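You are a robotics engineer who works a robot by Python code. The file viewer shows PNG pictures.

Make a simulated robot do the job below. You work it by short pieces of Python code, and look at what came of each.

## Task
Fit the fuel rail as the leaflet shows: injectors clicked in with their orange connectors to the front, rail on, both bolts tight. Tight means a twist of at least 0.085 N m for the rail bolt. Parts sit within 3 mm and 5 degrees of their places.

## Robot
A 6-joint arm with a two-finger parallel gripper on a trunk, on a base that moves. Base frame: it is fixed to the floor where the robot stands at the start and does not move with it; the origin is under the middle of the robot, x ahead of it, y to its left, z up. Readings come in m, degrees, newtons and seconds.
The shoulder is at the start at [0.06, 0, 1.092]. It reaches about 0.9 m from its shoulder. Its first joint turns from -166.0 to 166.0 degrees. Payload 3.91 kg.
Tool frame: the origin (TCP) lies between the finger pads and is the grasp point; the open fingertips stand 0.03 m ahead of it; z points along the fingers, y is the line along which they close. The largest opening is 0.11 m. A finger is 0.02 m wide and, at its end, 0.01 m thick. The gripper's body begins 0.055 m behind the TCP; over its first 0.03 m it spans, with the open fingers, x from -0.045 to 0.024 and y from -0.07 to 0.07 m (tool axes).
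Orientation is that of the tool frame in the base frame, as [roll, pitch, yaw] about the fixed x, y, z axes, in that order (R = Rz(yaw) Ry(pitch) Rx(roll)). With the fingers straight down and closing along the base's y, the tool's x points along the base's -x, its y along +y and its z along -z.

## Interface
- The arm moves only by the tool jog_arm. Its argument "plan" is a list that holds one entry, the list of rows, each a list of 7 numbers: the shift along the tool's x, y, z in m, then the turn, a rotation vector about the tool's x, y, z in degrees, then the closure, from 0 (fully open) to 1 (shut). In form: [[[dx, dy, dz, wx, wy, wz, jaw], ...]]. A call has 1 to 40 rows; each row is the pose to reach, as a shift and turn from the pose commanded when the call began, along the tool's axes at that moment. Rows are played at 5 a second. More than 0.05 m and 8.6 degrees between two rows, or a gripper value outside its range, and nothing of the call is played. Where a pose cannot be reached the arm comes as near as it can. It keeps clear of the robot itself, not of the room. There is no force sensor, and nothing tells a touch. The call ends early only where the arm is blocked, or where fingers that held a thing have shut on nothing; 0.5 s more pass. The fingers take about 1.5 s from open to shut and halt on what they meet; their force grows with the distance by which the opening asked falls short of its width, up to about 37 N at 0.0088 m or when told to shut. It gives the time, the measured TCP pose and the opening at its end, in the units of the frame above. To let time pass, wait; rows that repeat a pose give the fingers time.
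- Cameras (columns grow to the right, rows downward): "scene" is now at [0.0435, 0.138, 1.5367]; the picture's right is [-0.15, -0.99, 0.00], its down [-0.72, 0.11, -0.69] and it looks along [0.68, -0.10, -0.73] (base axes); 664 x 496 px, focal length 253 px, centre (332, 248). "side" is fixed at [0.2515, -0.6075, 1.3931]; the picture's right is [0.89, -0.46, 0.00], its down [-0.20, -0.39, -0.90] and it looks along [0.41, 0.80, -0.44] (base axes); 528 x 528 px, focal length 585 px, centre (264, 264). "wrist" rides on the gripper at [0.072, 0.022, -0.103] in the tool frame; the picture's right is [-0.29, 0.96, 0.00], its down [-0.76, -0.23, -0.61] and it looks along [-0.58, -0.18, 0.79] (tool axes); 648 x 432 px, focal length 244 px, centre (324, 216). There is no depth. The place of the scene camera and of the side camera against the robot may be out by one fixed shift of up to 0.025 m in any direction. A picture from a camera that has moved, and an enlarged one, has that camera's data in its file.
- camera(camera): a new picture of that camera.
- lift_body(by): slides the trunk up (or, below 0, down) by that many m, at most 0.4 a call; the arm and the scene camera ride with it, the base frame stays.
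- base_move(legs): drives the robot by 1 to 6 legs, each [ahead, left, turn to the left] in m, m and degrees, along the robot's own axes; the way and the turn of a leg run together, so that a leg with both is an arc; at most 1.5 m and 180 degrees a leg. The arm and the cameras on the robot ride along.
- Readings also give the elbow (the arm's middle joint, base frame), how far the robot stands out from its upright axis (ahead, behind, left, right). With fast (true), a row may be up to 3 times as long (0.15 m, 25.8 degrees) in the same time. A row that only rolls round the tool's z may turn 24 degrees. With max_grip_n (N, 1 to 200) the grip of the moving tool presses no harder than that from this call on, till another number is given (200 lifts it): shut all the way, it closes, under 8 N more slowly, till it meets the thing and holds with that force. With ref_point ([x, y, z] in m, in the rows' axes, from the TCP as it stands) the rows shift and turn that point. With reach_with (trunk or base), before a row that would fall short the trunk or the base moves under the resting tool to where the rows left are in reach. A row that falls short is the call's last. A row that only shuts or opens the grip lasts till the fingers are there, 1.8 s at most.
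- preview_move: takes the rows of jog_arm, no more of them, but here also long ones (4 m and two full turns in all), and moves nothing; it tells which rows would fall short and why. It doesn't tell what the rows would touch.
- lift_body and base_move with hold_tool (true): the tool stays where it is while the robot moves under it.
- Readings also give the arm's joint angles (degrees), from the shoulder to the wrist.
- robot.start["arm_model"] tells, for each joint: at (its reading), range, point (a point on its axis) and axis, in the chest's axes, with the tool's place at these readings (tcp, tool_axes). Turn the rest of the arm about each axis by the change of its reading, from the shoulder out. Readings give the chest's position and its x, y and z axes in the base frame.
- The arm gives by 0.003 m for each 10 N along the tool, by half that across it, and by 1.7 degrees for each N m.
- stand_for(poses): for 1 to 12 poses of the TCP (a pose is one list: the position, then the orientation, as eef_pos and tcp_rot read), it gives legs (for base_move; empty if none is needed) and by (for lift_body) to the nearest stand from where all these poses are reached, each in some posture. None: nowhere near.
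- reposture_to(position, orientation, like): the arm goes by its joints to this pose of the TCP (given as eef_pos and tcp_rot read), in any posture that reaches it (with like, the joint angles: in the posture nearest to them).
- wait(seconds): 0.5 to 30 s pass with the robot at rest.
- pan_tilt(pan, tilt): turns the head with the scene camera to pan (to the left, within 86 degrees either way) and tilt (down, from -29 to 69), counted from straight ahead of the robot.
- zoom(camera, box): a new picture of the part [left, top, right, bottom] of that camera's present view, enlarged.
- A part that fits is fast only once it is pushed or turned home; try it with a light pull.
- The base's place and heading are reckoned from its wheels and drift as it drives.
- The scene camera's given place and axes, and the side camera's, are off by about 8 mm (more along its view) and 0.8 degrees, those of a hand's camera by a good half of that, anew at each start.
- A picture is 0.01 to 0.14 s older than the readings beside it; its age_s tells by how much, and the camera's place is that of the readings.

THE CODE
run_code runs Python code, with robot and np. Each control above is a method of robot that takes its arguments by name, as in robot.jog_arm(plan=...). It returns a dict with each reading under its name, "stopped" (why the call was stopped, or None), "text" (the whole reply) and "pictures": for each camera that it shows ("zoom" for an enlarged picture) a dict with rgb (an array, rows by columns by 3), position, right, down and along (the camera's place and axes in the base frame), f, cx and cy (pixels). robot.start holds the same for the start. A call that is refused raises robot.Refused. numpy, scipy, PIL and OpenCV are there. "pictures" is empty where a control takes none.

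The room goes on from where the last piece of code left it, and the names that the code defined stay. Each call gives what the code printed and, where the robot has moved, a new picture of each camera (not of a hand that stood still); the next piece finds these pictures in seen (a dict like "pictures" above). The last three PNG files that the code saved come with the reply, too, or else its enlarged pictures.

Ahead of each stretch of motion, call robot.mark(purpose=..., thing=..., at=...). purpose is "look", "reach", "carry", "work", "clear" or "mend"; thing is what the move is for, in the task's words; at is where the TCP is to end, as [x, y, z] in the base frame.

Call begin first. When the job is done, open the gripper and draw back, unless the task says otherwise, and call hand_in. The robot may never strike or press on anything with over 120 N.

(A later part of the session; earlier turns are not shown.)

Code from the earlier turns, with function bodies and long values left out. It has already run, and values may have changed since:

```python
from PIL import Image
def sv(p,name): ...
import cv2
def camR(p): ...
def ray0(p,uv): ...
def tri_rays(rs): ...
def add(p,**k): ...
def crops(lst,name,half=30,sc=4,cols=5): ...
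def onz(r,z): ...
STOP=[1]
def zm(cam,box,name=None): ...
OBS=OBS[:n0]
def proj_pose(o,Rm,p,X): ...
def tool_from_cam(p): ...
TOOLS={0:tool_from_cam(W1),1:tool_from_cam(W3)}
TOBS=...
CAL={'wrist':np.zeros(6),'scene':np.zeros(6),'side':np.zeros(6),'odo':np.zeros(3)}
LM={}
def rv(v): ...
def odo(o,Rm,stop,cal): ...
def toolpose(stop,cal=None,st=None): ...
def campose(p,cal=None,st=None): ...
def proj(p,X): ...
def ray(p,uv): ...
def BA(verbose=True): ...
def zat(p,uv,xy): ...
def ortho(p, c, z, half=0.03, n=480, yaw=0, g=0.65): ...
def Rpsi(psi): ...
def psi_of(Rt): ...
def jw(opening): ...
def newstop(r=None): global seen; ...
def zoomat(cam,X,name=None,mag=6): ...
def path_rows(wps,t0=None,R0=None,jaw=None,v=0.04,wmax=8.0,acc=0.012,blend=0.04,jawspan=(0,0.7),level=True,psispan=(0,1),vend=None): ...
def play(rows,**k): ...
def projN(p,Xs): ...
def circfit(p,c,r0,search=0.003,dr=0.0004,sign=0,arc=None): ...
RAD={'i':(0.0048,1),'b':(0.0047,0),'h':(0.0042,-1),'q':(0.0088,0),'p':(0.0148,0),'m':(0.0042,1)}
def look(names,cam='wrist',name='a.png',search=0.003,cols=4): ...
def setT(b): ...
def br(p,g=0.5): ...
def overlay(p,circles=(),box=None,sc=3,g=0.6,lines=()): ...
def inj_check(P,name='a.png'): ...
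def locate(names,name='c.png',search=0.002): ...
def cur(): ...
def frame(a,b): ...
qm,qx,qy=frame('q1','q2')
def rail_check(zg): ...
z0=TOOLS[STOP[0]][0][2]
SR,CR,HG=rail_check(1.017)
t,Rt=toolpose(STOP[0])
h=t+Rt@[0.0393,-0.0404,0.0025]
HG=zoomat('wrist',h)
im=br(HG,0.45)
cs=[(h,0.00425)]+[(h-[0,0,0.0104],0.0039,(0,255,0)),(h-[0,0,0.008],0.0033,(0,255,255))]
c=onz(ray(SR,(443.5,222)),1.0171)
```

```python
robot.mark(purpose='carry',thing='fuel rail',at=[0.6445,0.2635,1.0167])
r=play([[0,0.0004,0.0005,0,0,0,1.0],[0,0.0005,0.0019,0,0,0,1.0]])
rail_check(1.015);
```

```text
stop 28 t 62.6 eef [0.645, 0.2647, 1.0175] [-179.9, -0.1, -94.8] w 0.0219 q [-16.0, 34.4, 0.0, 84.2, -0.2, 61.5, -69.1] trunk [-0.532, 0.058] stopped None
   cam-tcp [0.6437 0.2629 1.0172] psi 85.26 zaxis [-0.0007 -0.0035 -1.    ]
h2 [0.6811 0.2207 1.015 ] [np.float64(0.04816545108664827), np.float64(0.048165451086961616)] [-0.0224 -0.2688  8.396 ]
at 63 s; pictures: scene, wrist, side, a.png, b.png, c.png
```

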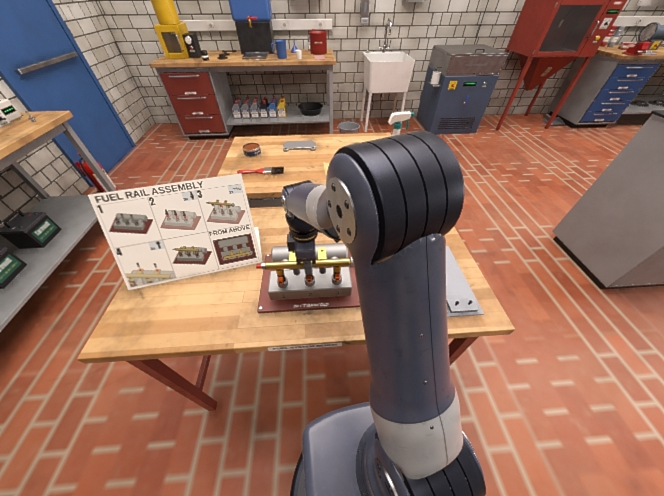

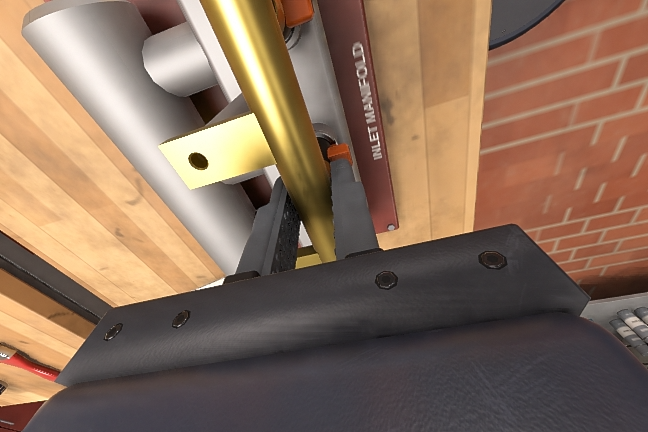

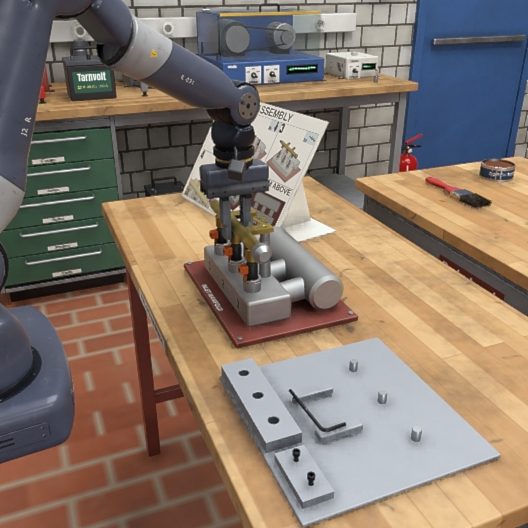

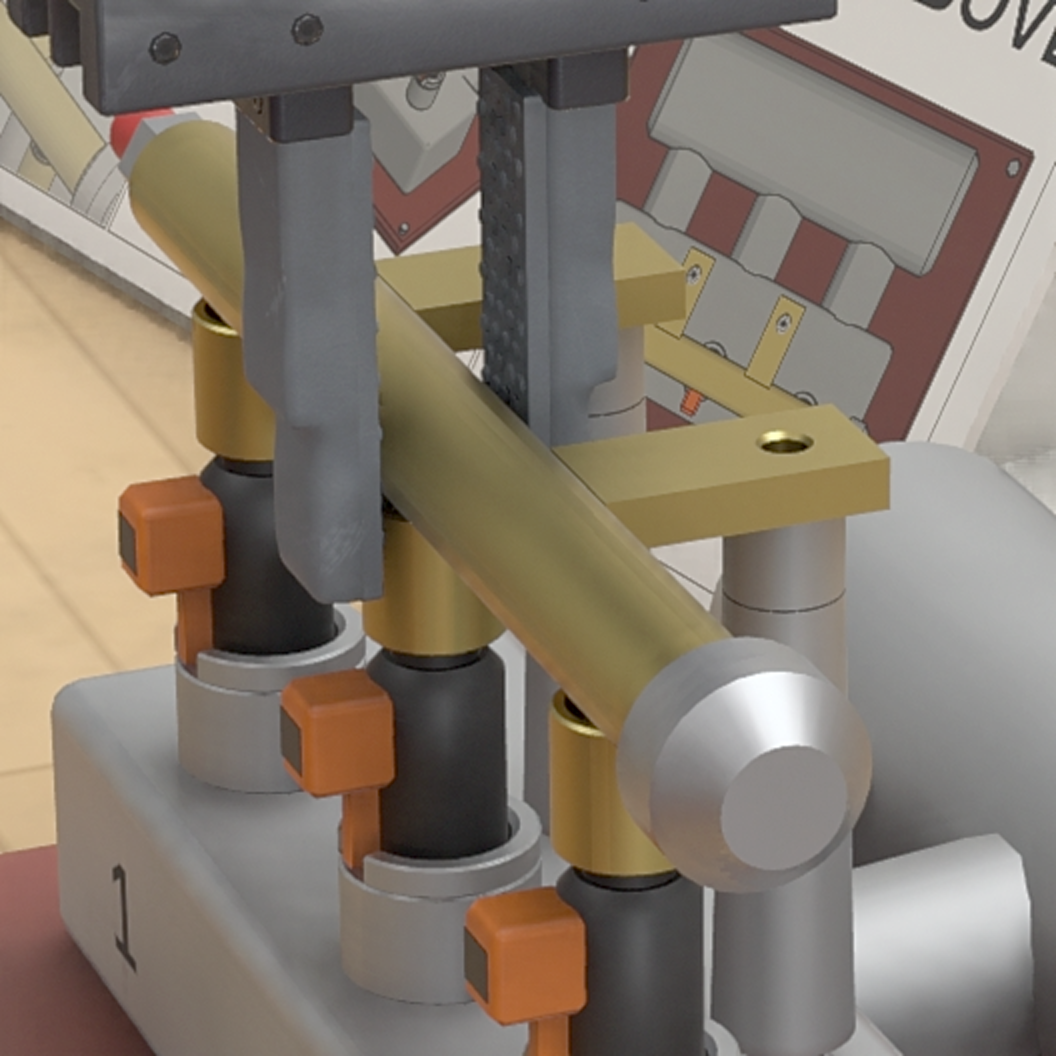

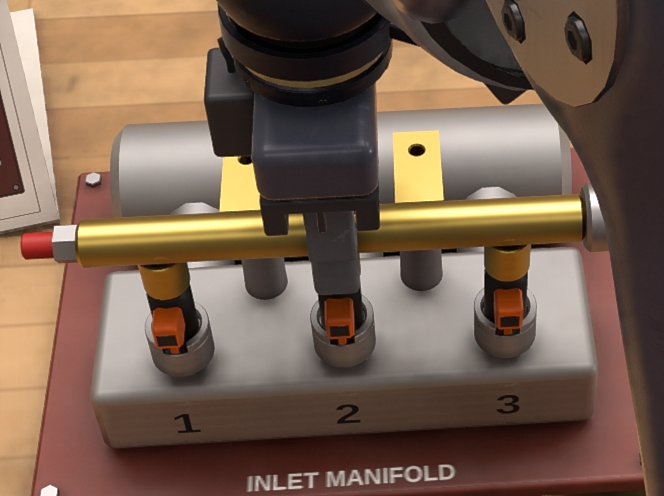

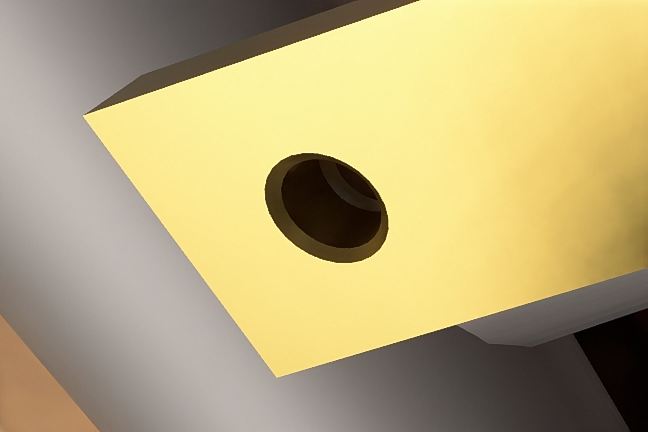

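```python
robot.mark(purpose='clear',thing='fuel rail',at=[0.6445,0.2635,1.07])
r=play([[0,0,0,0,0,0,jw(0.036)]])
t=np.array([0.6443,0.2633,1.0168]);Rt=cur()[1];g=LM['b1'].copy();g[2]=0.9165
robot.mark(purpose='reach',thing='rail bolt 1',at=[float(a) for a in g])
rows=path_rows([[t[0],t[1],1.05],[t[0],t[1],1.085],[0.59,0.08,1.075],[g[0],g[1],1.0],[g[0],g[1],0.936,85.3]],t0=t,R0=Rt,blend=[0.001,0.03,0.08,0.04],acc=0.01,jaw=jw(0.024),jawspan=(0.3,0.6))
r=play(rows)
RAD['b']=(0.0032,-1)
L30=locate(['b1','b2'],search=0.003)
SB1=zoomat('side',LM['b1']+[0,0,0.01],'a.png')
SRail=zoomat('side',LM['p2']+[0.012,-0.01,0.05]);CRail=zoomat('scene',LM['p2']+[0.0,0,0.05],'b.png')
for n in('q1','q2'):
    h=np.r_[LM[n][:2],1.015]
    Ca,ra=circfit(SRail,h,0.00425,0.002,sign=-1);Cb,rb=circfit(CRail,h,0.00425,0.002,sign=-1)
    X,e=tri_rays([ray(SRail,proj(SRail,Ca)),ray(CRail,proj(CRail,Cb))]);print(n,X,e,(X-LM[n])*1000)
```

```text
stop 29 t 63.1 eef [0.6439, 0.2645, 1.0161] [-179.9, -0.3, -94.3] w 0.0355 q [-16.2, 34.5, 0.0, 84.1, -0.3, 61.5, -69.4] trunk [-0.532, 0.058] stopped None
   cam-tcp [0.6457 0.2643 1.0164] psi 85.72 zaxis [-0.0007 -0.0048 -1.    ]
stop 30 t 67.7 eef [0.528, -0.1549, 0.9345] [179.9, -0.3, -94.5] w 0.0255 q [41.5, 40.1, 0.0, 92.4, -0.3, 47.4, -126.6] trunk [-0.532, 0.058] stopped None
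   cam-tcp [ 0.5291 -0.1571  0.934 ] psi 85.38 zaxis [-0.0006 -0.0043 -1.    ]
b1 d mm [ 0.24 -2.42] r 3.23
b2 d mm [ 0.3  -2.56] r 3.22
located [ 0.5289 -0.1546  0.9338] psi 85.36 [ 0.  0. -1.] res [-0.3 -0.2  0.5  0.4]
q1 [0.6884 0.3009 1.0149] [np.float64(0.524260329792218), np.float64(0.524260329792167)] [0.7692 0.164  8.2756]
q2 [0.6824 0.2211 1.0145] [np.float64(0.37817939646690424), np.float64(0.3781793964670356)] [1.2335 0.0637 7.8244]
at 68 s; pictures: scene, wrist, side, c.png, a.png, b.png
```

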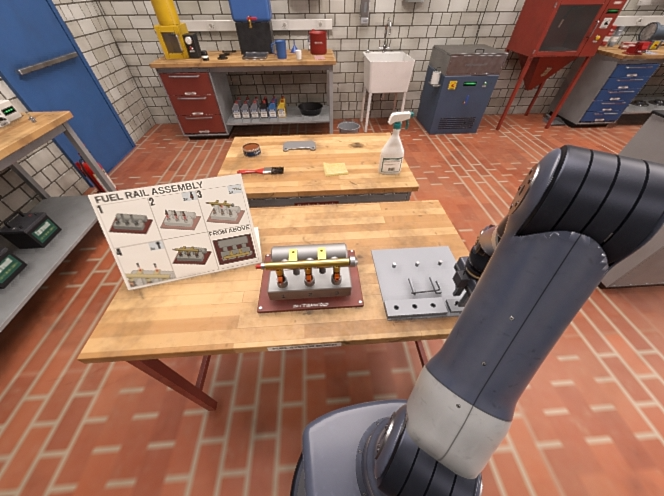

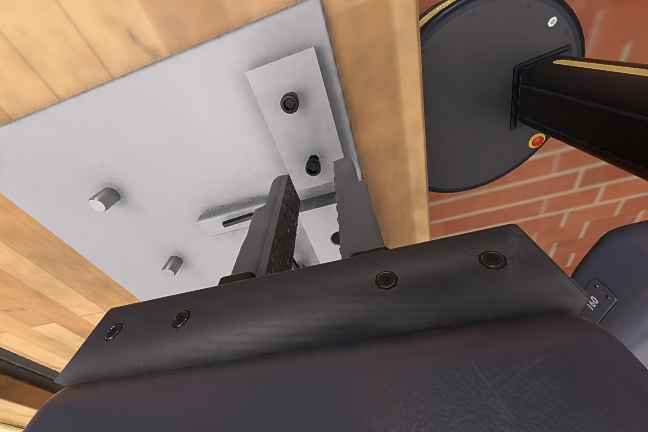

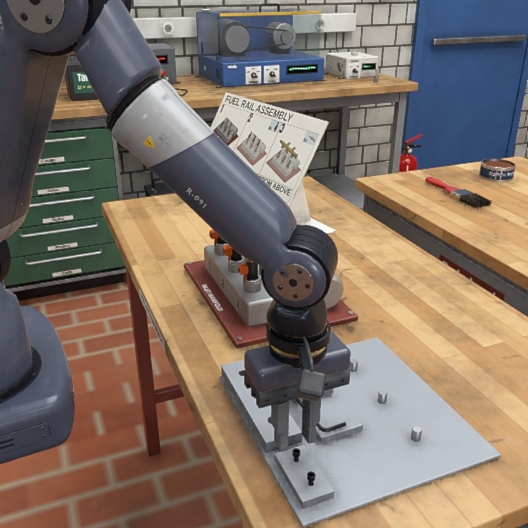

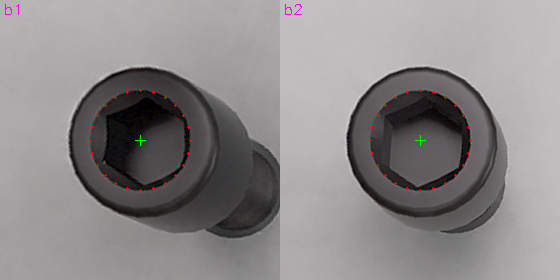

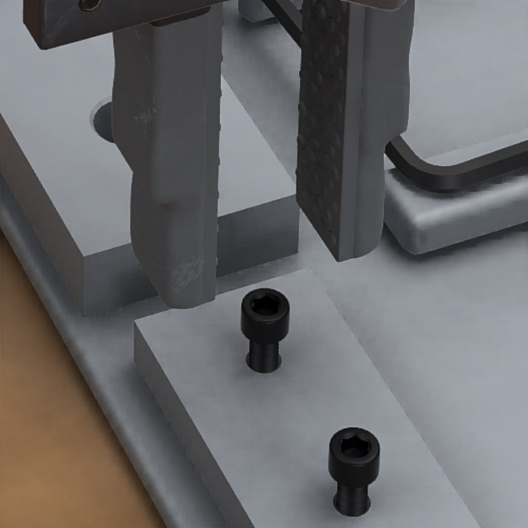

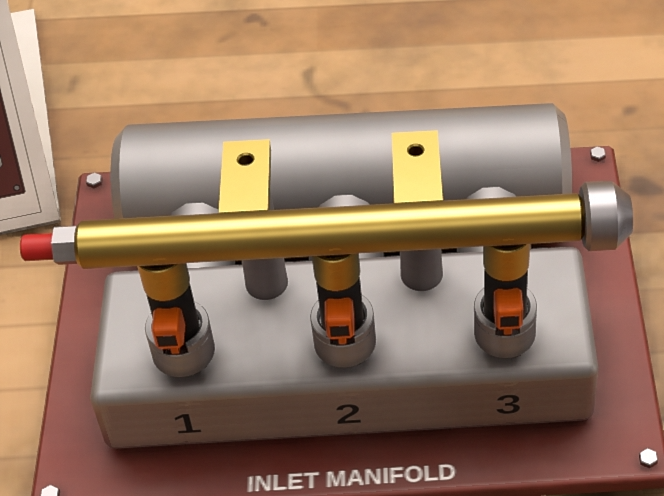

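```python
for n in L30: OBS.append(L30[n])
w3=0.0255/2+0.0007
for X,uv in [((0.01,w3,0.03),(215,301)),((0.01,-w3,0.03),(339,262)),((-0.01,-w3,0.03),(297,200))]:
    t,Rt=toolpose(STOP[0]);print(proj(SB1,t+Rt@X),uv);TOBS.append((SB1,X,uv,0.0004))
for n in('b1','b2'):
    C,r_=circfit(SB1,LM[n],0.0032,0.001,sign=-1,dr=0.0001);print(n,(C-LM[n])*1000);OBS.append((SB1,n,proj(SB1,C)))
BA(False);print(toolpose(STOP[0]),LM['b1'],LM['b2'],CAL['wrist'])
for n in('q1','q2'):
    Cb,rb=circfit(CRail,np.r_[LM[n][:2],1.015],0.00425,0.002,sign=-1);print(n,(Cb-LM[n])*1000)
b=LM['b1'];t,Rt=toolpose(STOP[0])
cs=[(b,0.0032),(b-[0,0,0.006],0.005,(0,255,0)),(b-[0,0,0.014],0.003,(0,255,0))]
Image.fromarray(overlay(SB1,cs,[150,180,400,400],4,0.45,lines=[(t+Rt@[0.01,s*w3,0.03],t+Rt@[-0.01,s*w3,0.03]) for s in(1,-1)])).save('a.png')
```

```text
[214.326  303.6702] (215, 301)
[337.7115 266.0611] (339, 262)
[293.899  200.9022] (297, 200)
b1 [-0.0275  0.1777  0.    ]
b2 [0.7067 1.0975 0.    ]
(array([ 0.5291, -0.1554,  0.9339]), array([[-0.0806, -0.9967, -0.0008],
       [-0.9967,  0.0806, -0.004 ],
       [ 0.004 ,  0.0005, -1.    ]])) [ 0.5302 -0.1579  0.8911] [ 0.5271 -0.1973  0.8912] [ 0.0043 -0.0013  0.0071  0.0019  0.0027  0.006 ]
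q1 [-0.2698  0.1532  8.6048]
q2 [-0.0375  0.173   8.6315]
at 68 s; pictures: a.png
```

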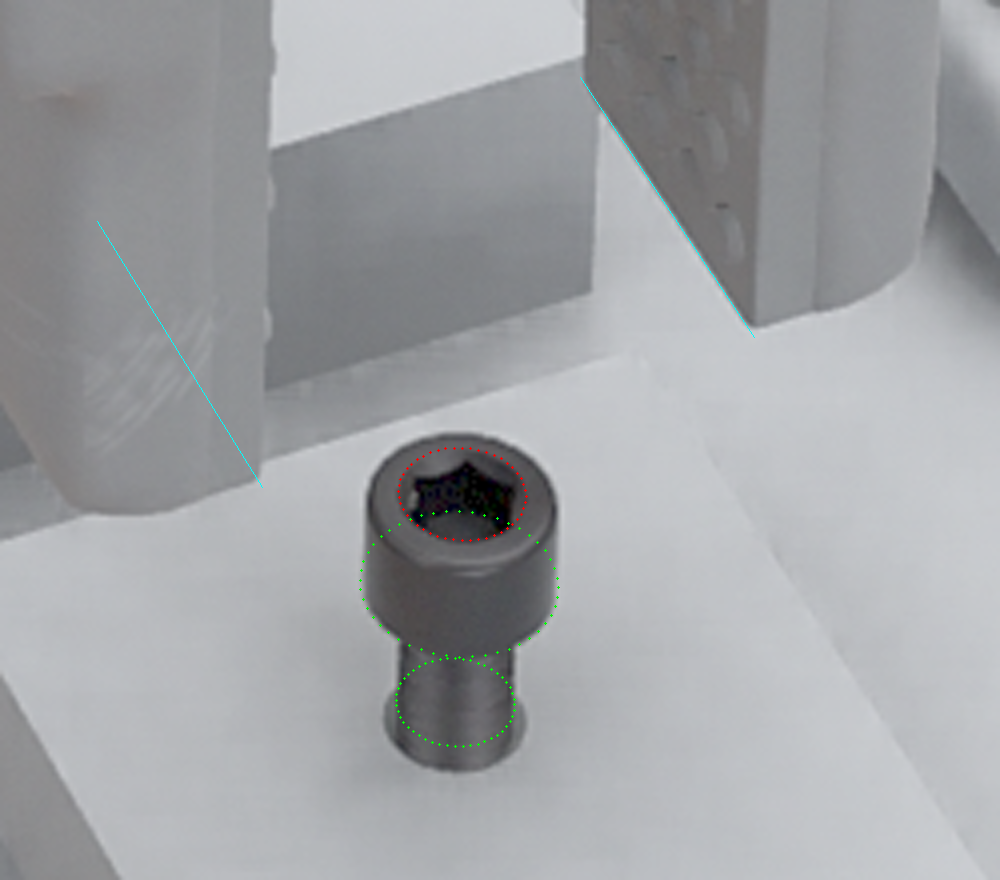

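```python
OBS.pop();BA(False);print(cur()[0],LM['b1'],LM['b2'])
g=LM['b1']+[0,0,0.025]
rows=path_rows([[g[0],g[1],0.927],[*g,85.3]],acc=0.004,blend=0.004)
r=play(rows)
L31=locate(['b1','b2'],search=0.003)
def fingers_side(s,wd,name,X):
    t,Rt=toolpose(STOP[0]);w3=wd/2+0.0007;u=proj(s,X).astype(int)
    Image.fromarray(overlay(s,[(X,0.0032)],[u[0]-120,u[1]-100,u[0]+120,u[1]+100],4,0.45,lines=[(t+Rt@[0.01,k*w3,0.03],t+Rt@[-0.01,k*w3,0.03]) for k in(1,-1)])).save(name)
SB=zoomat('side',LM['b1']);fingers_side(SB,r['width'],'a.png',LM['b1'])
t,Rt=toolpose(STOP[0]);print('bolt top in tool',Rt.T@(LM['b1']-t)*1000)
```

```text
[ 0.529  -0.1556  0.9343] [ 0.5303 -0.1578  0.8911] [ 0.5271 -0.1975  0.891 ]
stop 31 t 69.0 eef [0.5295, -0.1574, 0.9168] [179.9, -0.3, -94.5] w 0.0255 q [41.6, 42.6, 0.0, 92.2, -0.3, 45.1, -126.8] trunk [-0.532, 0.058] stopped None
   cam-tcp [ 0.5309 -0.1597  0.9167] psi 85.48 zaxis [-0.0001 -0.0034 -1.    ]
b1 d mm [ 0.74 -0.79] r 3.26
b2 d mm [ 0.8  -1.02] r 3.26
located [ 0.5303 -0.1586  0.9163] psi 85.46 [ 0.  0. -1.] res [-0.3 -0.3  0.5  0.4]
bolt top in tool [-0.877   0.054  25.2107]
at 69 s; pictures: scene, wrist, side, c.png, a.png
```

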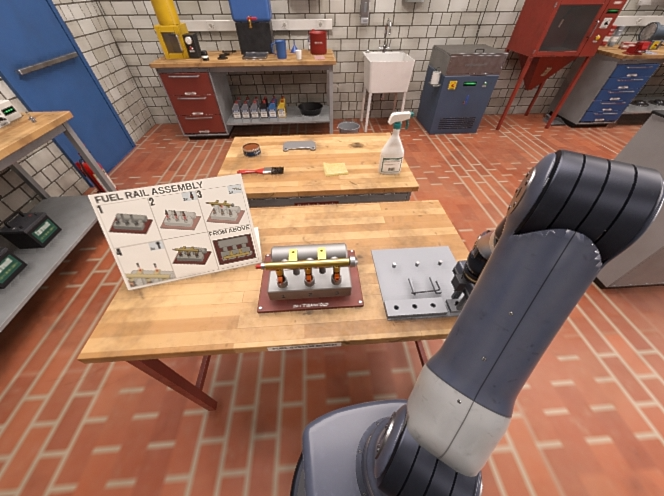

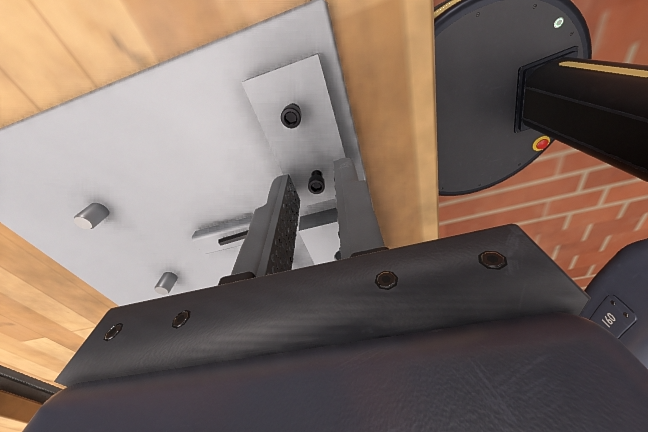

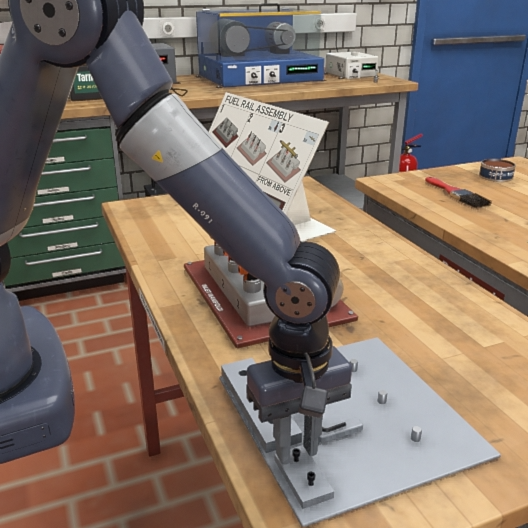

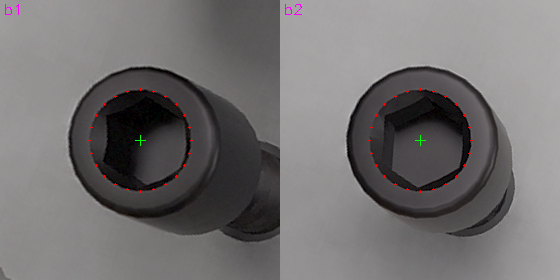

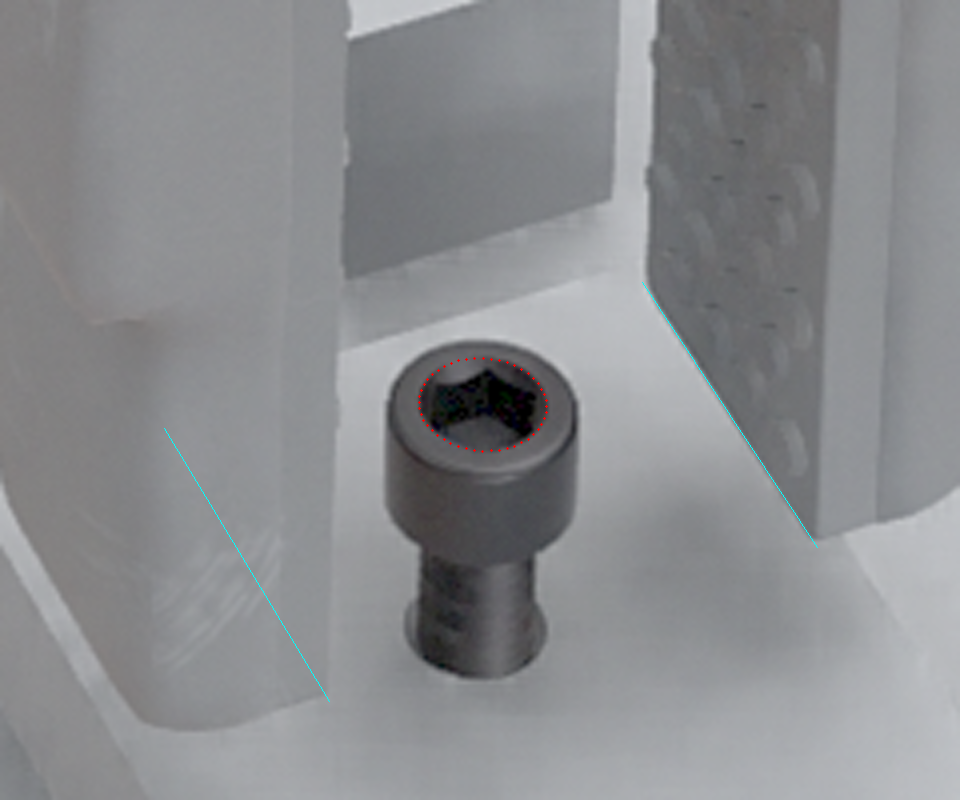

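```python
for n in L31: OBS.append(L31[n])
r=play([[-0.0008,0,0.0004,0,0,0,jw(0.018)],[-0.0008,0,0.0004,0,0,0,jw(0.013)],[-0.0008,0,0.0004,0,0,0,1.0]])
L32=locate(['b2'],search=0.003)
def bolt_in_tool(z=0.0248,name=None):
    t,Rt=toolpose(STOP[0]);X=t+Rt@[0,0,z];p=zoomat('wrist',X+[0,0,-0.004]);C,r_=circfit(p,X,0.00325,0.003,sign=-1,dr=0.00015)
    print('bolt top in tool',Rt.T@(C-t)*1000,'r',r_*1000,'world',C)
    if name: Image.fromarray(np.hstack([cv2.resize(br(p,0.5),(972,648)),ortho(p,C,C[2],0.009,648,g=0.45)])).save(name)
    return p,C
bolt_in_tool(name='b.png')
SB=zoomat('side',LM['b1']);fingers_side(SB,r['width'],'a.png',LM['b1'])
```

```text
stop 32 t 70.3 eef [0.5304, -0.157, 0.9167] [179.9, -0.2, -95.1] w 0.0088 q [41.5, 42.5, 0.0, 92.2, -0.4, 45.1, -126.1] trunk [-0.532, 0.058] stopped None
   cam-tcp [ 0.5307 -0.1586  0.9168] psi 84.88 zaxis [-0.0017 -0.004  -1.    ]
b2 d mm [ 0.27 -1.3 ] r 3.26
located [ 0.5304 -0.1574  0.9169] psi 84.88 [ 0.  0. -1.] res [0.2 0.2]
bolt top in tool [ 0.0531 -1.2125 24.7985] r 3.1 world [ 0.5316 -0.1576  0.8921]
at 70 s; pictures: scene, wrist, side, c.png, b.png, a.png
```

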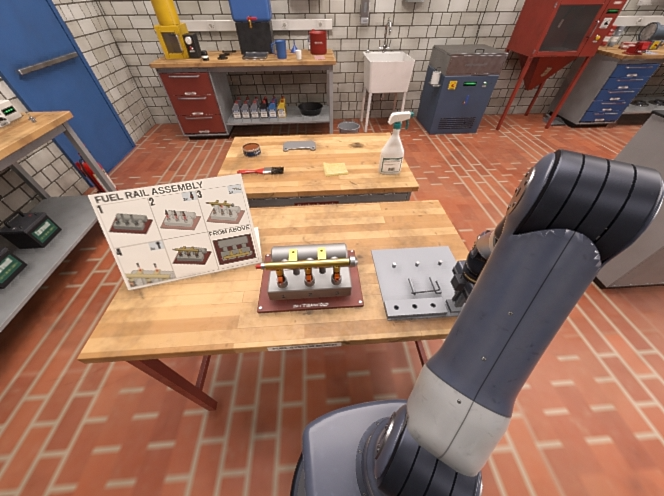

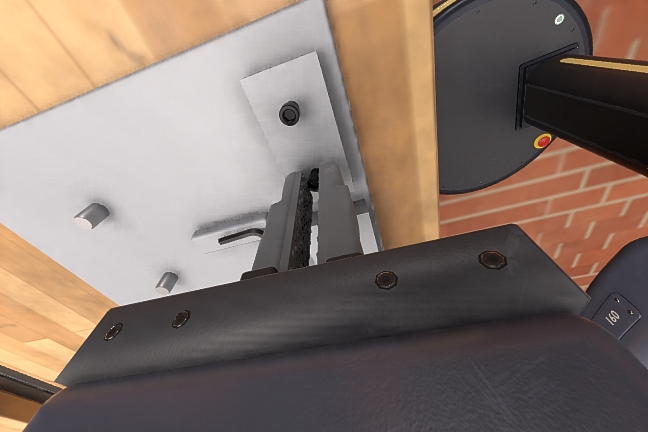

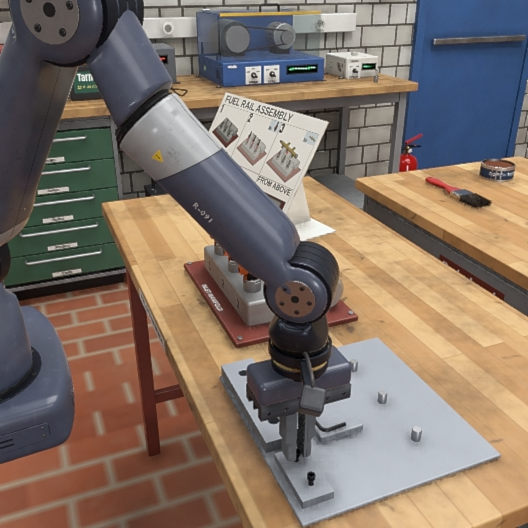

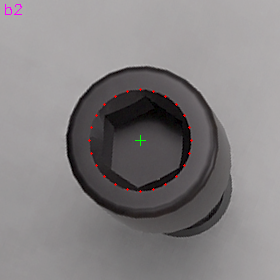

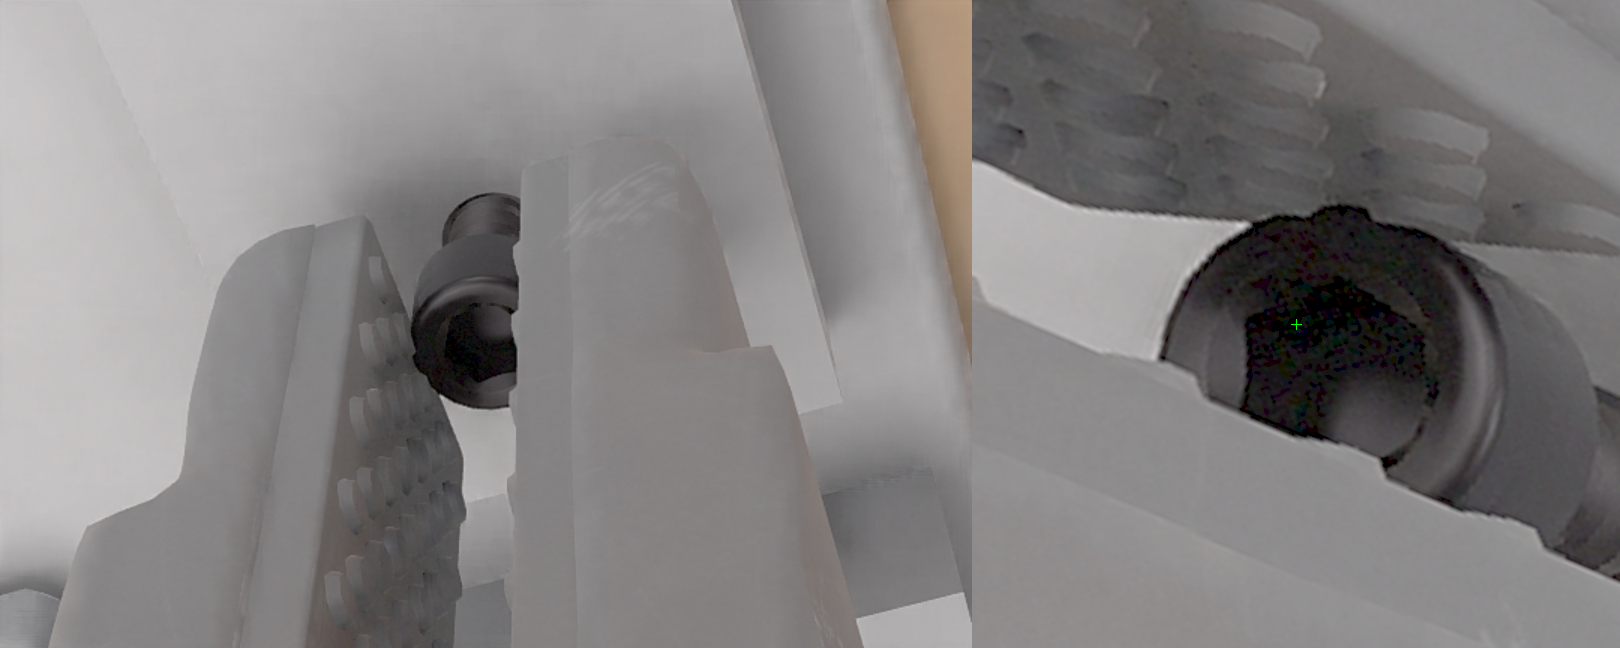

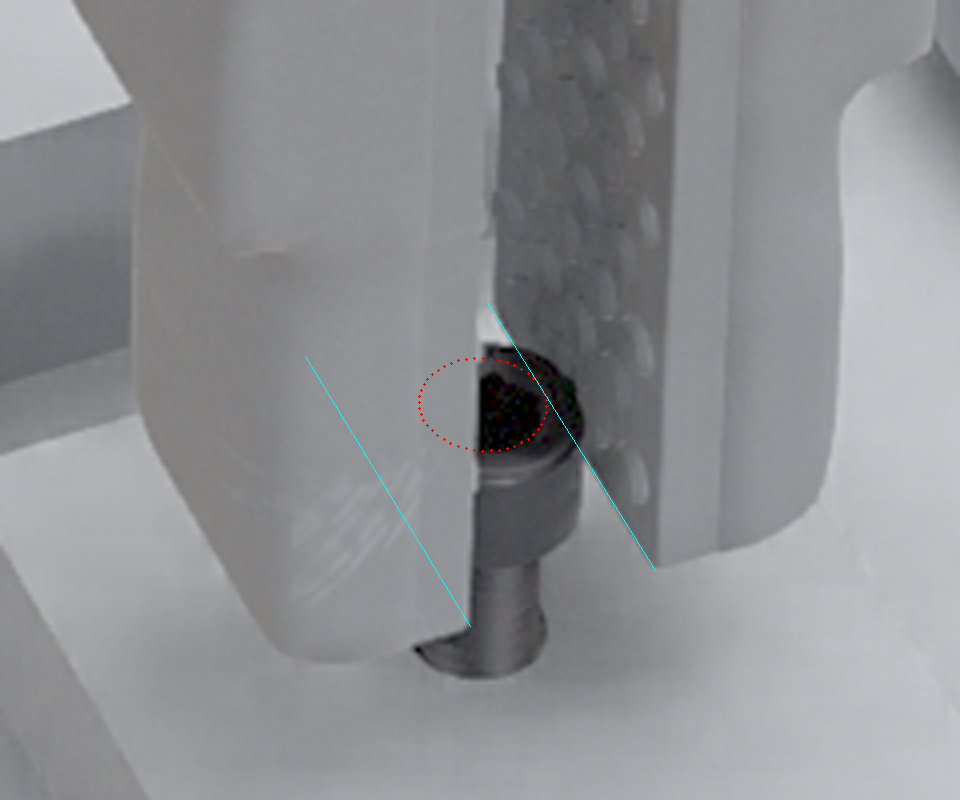

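```python
BA(False)
robot.mark(purpose='carry',thing='rail bolt 1',at=[0.6876,0.3007,1.05])
t,Rt=cur();P=LM['q1']
rows=path_rows([[t[0],t[1],0.94],[t[0],t[1],1.02],[0.61,0.05,1.11],[P[0],P[1],1.11],[P[0],P[1],1.074,175]],blend=[0.001,0.06,0.08,0.035],psispan=(0.3,0.95),acc=0.008)
print(len(rows),robot.preview_move(plan=[rows])['text'])
r=play(rows)
SB=zoomat('side',P+[0,0,0.025],'a.png');CB=zoomat('scene',P+[0,0,0.02],'b.png');WB=zoomat('wrist',P+[0,0,0.025],'c.png')
```

```text
22 every row is in reach
stop 33 t 75.8 eef [0.6847, 0.3033, 1.0735] [180.0, 0.1, -4.9] w 0.0088 q [-18.7, 37.3, 0.0, 68.4, 0.0, 74.3, -156.4] trunk [-0.532, 0.058] stopped None
   cam-tcp [0.6872 0.2995 1.0735] psi 175.11 zaxis [-0.0018  0.0003 -1.    ]
at 76 s; pictures: scene, wrist, side, a.png, b.png, c.png
```

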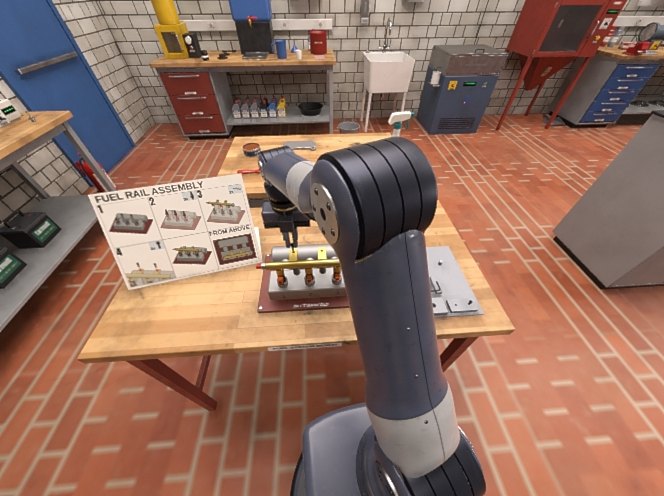

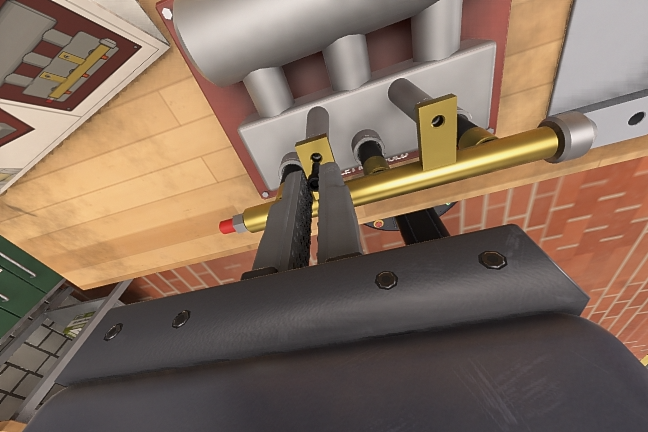

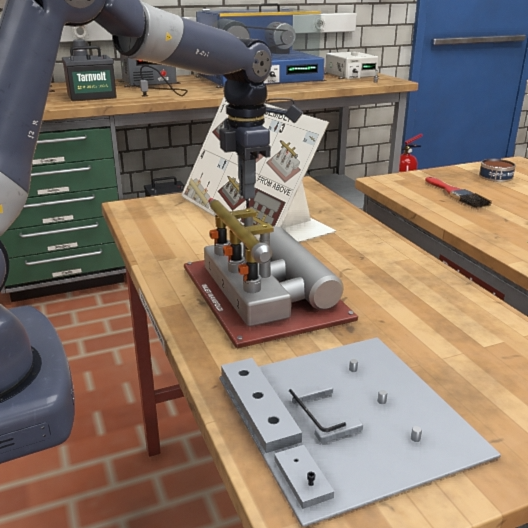

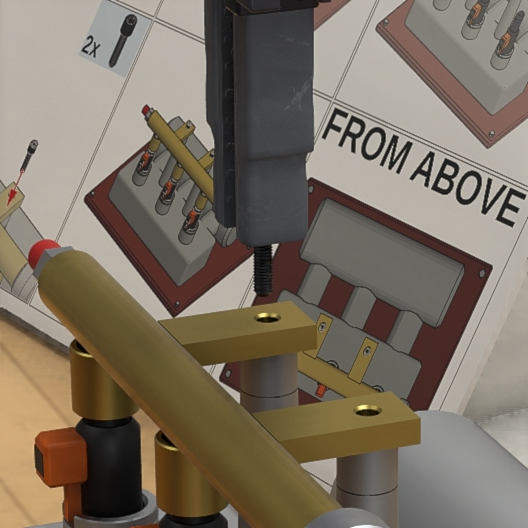

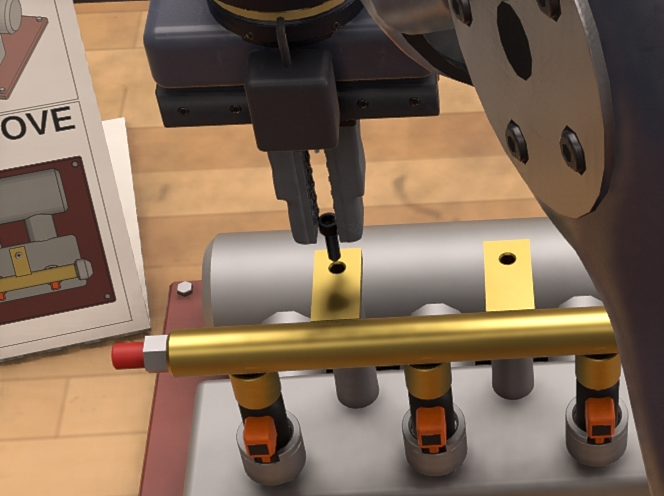

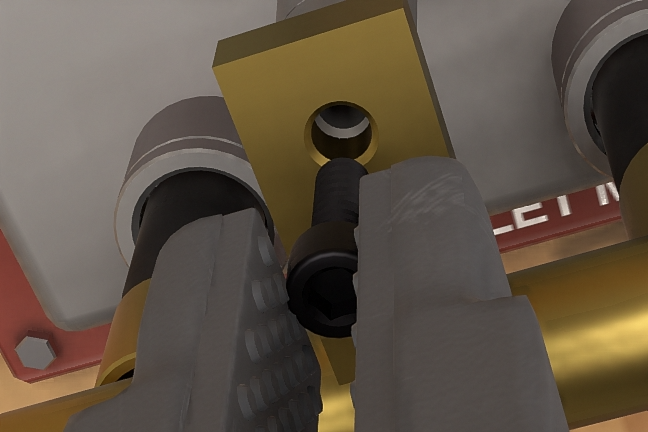

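```python
RAD['g']=(0.00425,-1)
for n,m in(('q1','g1'),('q2','g2')):
    h=np.r_[LM[n][:2],LM[n][2]+0.0082]
    Ca,ra=circfit(SB,h,0.00425,0.001,sign=0,dr=0.0001);Cb,rb=circfit(CB,h,0.00425,0.001,sign=-1,dr=0.0001)
    X,e=tri_rays([ray(SB,proj(SB,Ca)),ray(CB,proj(CB,Cb))]);print(n,X,e,(X-LM[n])*1000);LM[m]=X
L33=locate(['g1','g2','m_fl'],search=0.004)
t,Rt=toolpose(STOP[0])
def bolt_overlay(top,tip,G,SB,CB,WB,name):
    ax=(tip-top)/np.linalg.norm(tip-top)
    cs=[(G,0.00425,(0,0,255)),(top,0.0032),(top+ax*0.006,0.005,(0,255,0)),(tip-ax*0.001,0.003)]
    u=proj(SB,G).astype(int);a=overlay(SB,cs,[u[0]-45,u[1]-95,u[0]+45,u[1]+25],6,0.45)
    u=proj(CB,G).astype(int);b=overlay(CB,cs,[u[0]-30,u[1]-65,u[0]+22,u[1]+15],9,0.45)
    u=proj(WB,G).astype(int);v0=max(min(u[1]-70,432-288),0);c=overlay(WB,cs,[u[0]-100,v0,u[0]+80,v0+288],2.5,0.45)
    Image.fromarray(np.hstack([a,b,c])).save(name)
top=t+Rt@[0.0004,0,0.0254];tip=t+Rt@[0.0004,0,0.0514]
bolt_overlay(top,tip,LM['g1'],SB,CB,WB,'a.png');print('tip-hole',(tip-LM['g1'])*1000)
```

```text
q1 [0.688  0.3012 1.0148] [np.float64(0.08423011008714433), np.float64(0.08423011008700766)] [0.1264 0.2791 8.3751]
q2 [0.6818 0.2213 1.0147] [np.float64(0.10833750901734396), np.float64(0.10833750901700613)] [0.3589 0.2109 8.3342]
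g1 d mm [ 1.05 -2.07] r 4.19
g2 d mm [ 0.96 -1.68] r 4.25
m_fl d mm [ 1.49 -2.02] r 4.43
located [0.6865 0.3014 1.0741] psi 175.19 [ 0.  0. -1.] res [-0.6  0.3  0.1 -0.1  0.4  0.2]
tip-hole [-1.3111  0.1911  7.8779]
at 76 s; pictures: c.png, a.png
```

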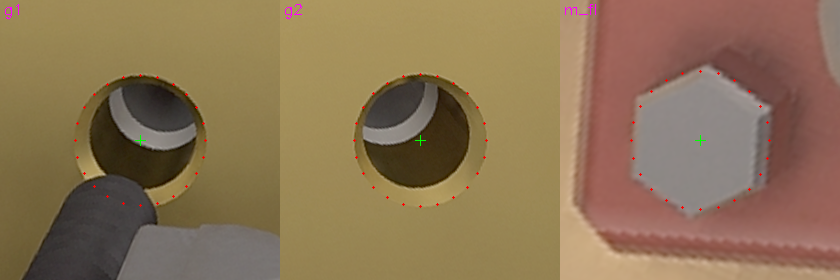

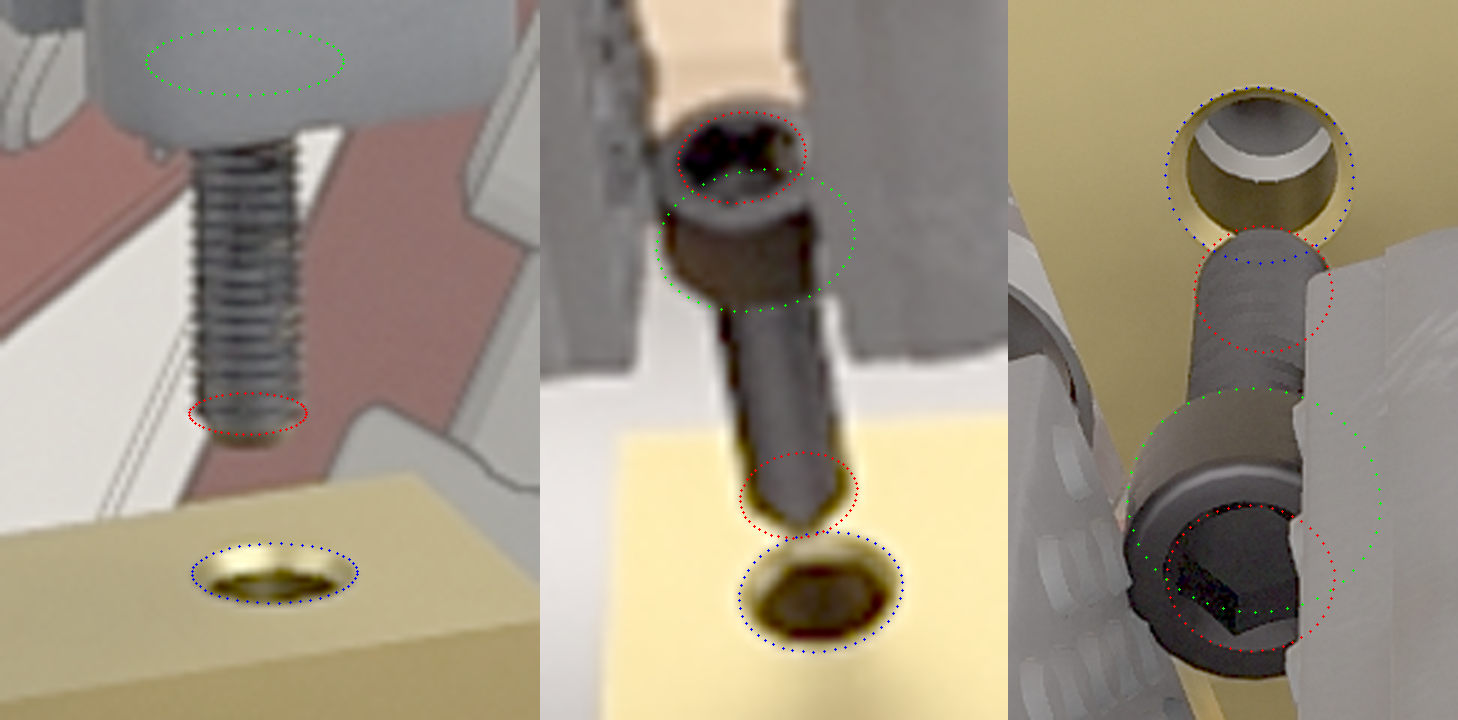

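```python
for n in L33: OBS.append(L33[n])
t,Rt=cur();P=t+[0.0011,-0.0004,0]
rows=path_rows([[P[0],P[1],t[2]-0.004],[P[0],P[1],t[2]-0.019]],blend=0.002,v=0.004,acc=0.002)
ZC=t[2]-0.019
r=play(rows)
def bolt_state(G,names,off=(0.0004,0,0.0254)):
    L=locate(names,search=0.004)
    t,Rt=toolpose(STOP[0])
    SB=zoomat('side',G+[0,0,0.015]);CB=zoomat('scene',G+[0,0,0.01]);WB=zoomat('wrist',G+[0,0,0.012])
    top=t+Rt@off;tip=top+Rt@[0,0,0.026]
    bolt_overlay(top,tip,G,SB,CB,WB,'a.png');print('tip-hole',(tip-G)*1000,'z-cmd mm',(t[2]-ZC)*1000)
    return SB,CB,WB
bolt_state(LM['g1'],['g2','m_fl']);
```

```text
stop 34 t 77.4 eef [0.6864, 0.3016, 1.0543] [180.0, 0.1, -4.9] w 0.0088 q [-18.6, 38.6, 0.0, 69.9, 0.0, 71.5, -156.5] trunk [-0.532, 0.058] stopped None
   cam-tcp [0.6879 0.301  1.0532] psi 175.10 zaxis [-0.0025  0.0001 -1.    ]
g2 d mm [0.98 0.51] r 4.22
m_fl d mm [ 1.39 -0.51] r 4.46
located [0.6874 0.3008 1.0541] psi 175.12 [ 0.  0. -1.] res [ 0.2 -0.  -0.1  0.4]
tip-hole [ -0.3966  -0.3963 -12.1546] z-cmd mm -1.0323279445245692
at 77 s; pictures: scene, wrist, side, c.png, a.png
```

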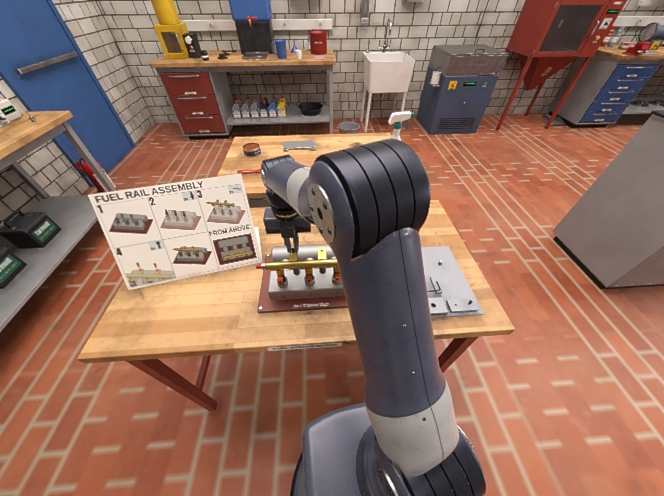

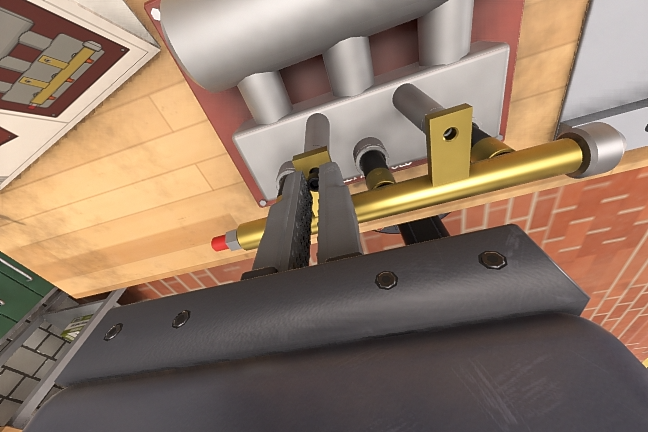

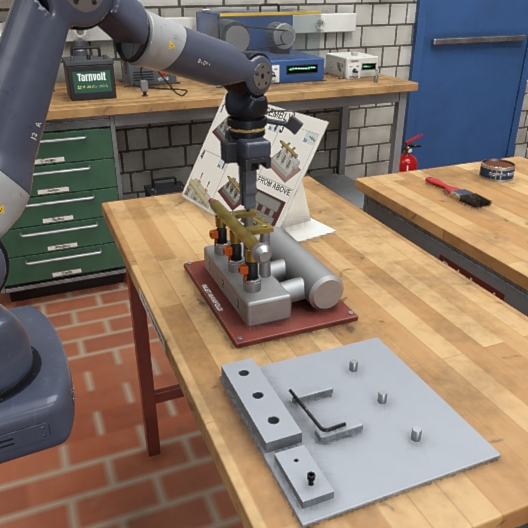

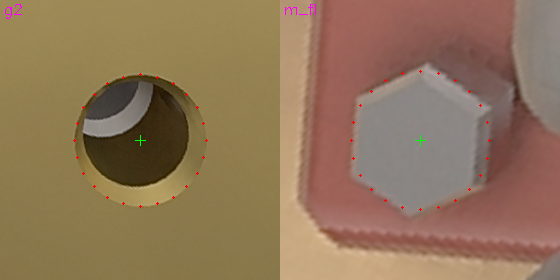

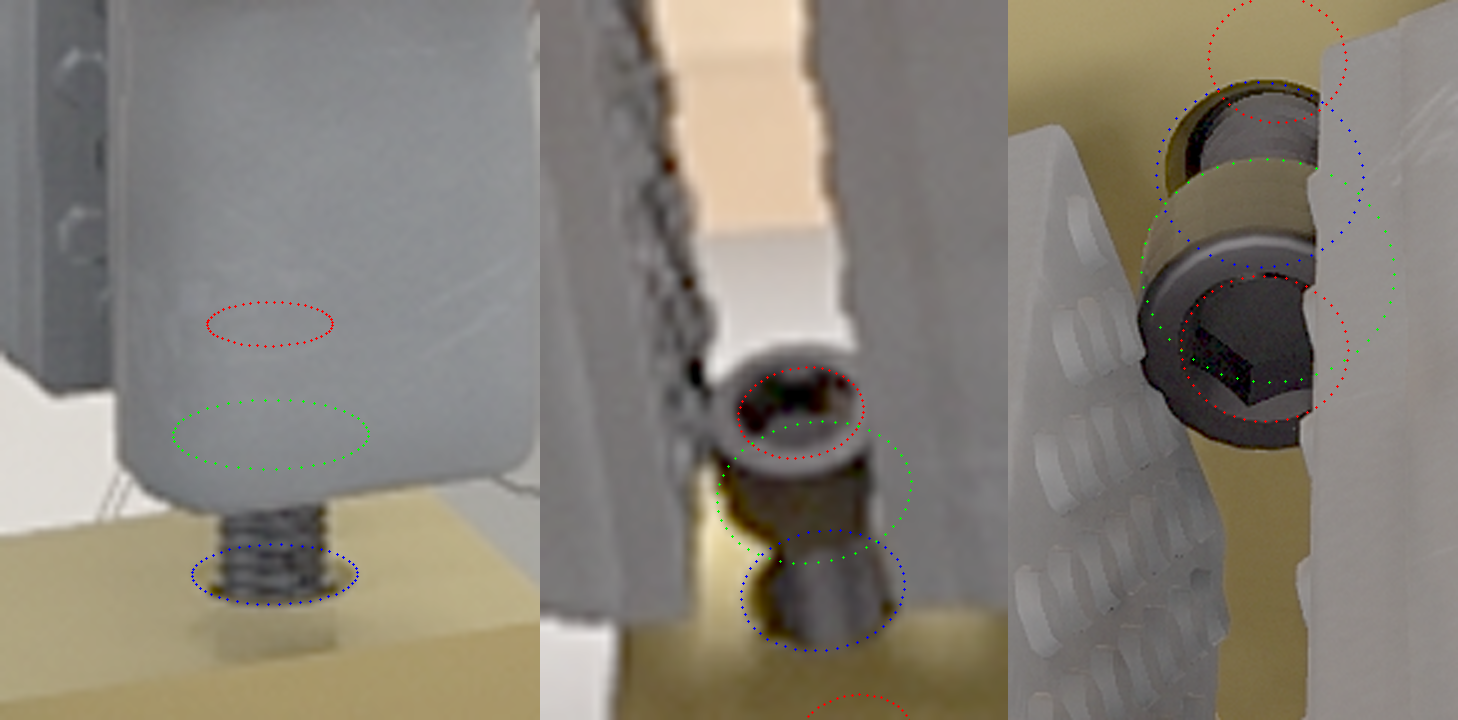

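```python
ZC=cur()[0][2]-0.0055
r=play([[0,0,d,0,0,0,1.0] for d in (0.0015,0.004,0.0055)])
bolt_state(LM['g1'],['g2','m_fl']);
```

```text
stop 35 t 78.1 eef [0.6872, 0.3012, 1.051] [180.0, 0.1, -4.9] w 0.0088 q [-18.6, 38.9, 0.0, 70.0, 0.1, 71.1, -156.5] trunk [-0.532, 0.058] stopped None
   cam-tcp [0.6894 0.3    1.051 ] psi 175.05 zaxis [-0.0026  0.001  -1.    ]
g2 d mm [ 1.63 -0.93] r 4.25
m_fl d mm [ 2.11 -0.96] r 4.46
located [0.6877 0.3009 1.051 ] psi 175.09 [ 0.  0. -1.] res [-0.2  0.1  0.2  0.3]
tip-hole [ -0.1098  -0.2961 -15.2027] z-cmd mm 2.4519569606882285
at 78 s; pictures: scene, wrist, side, c.png, a.png
```

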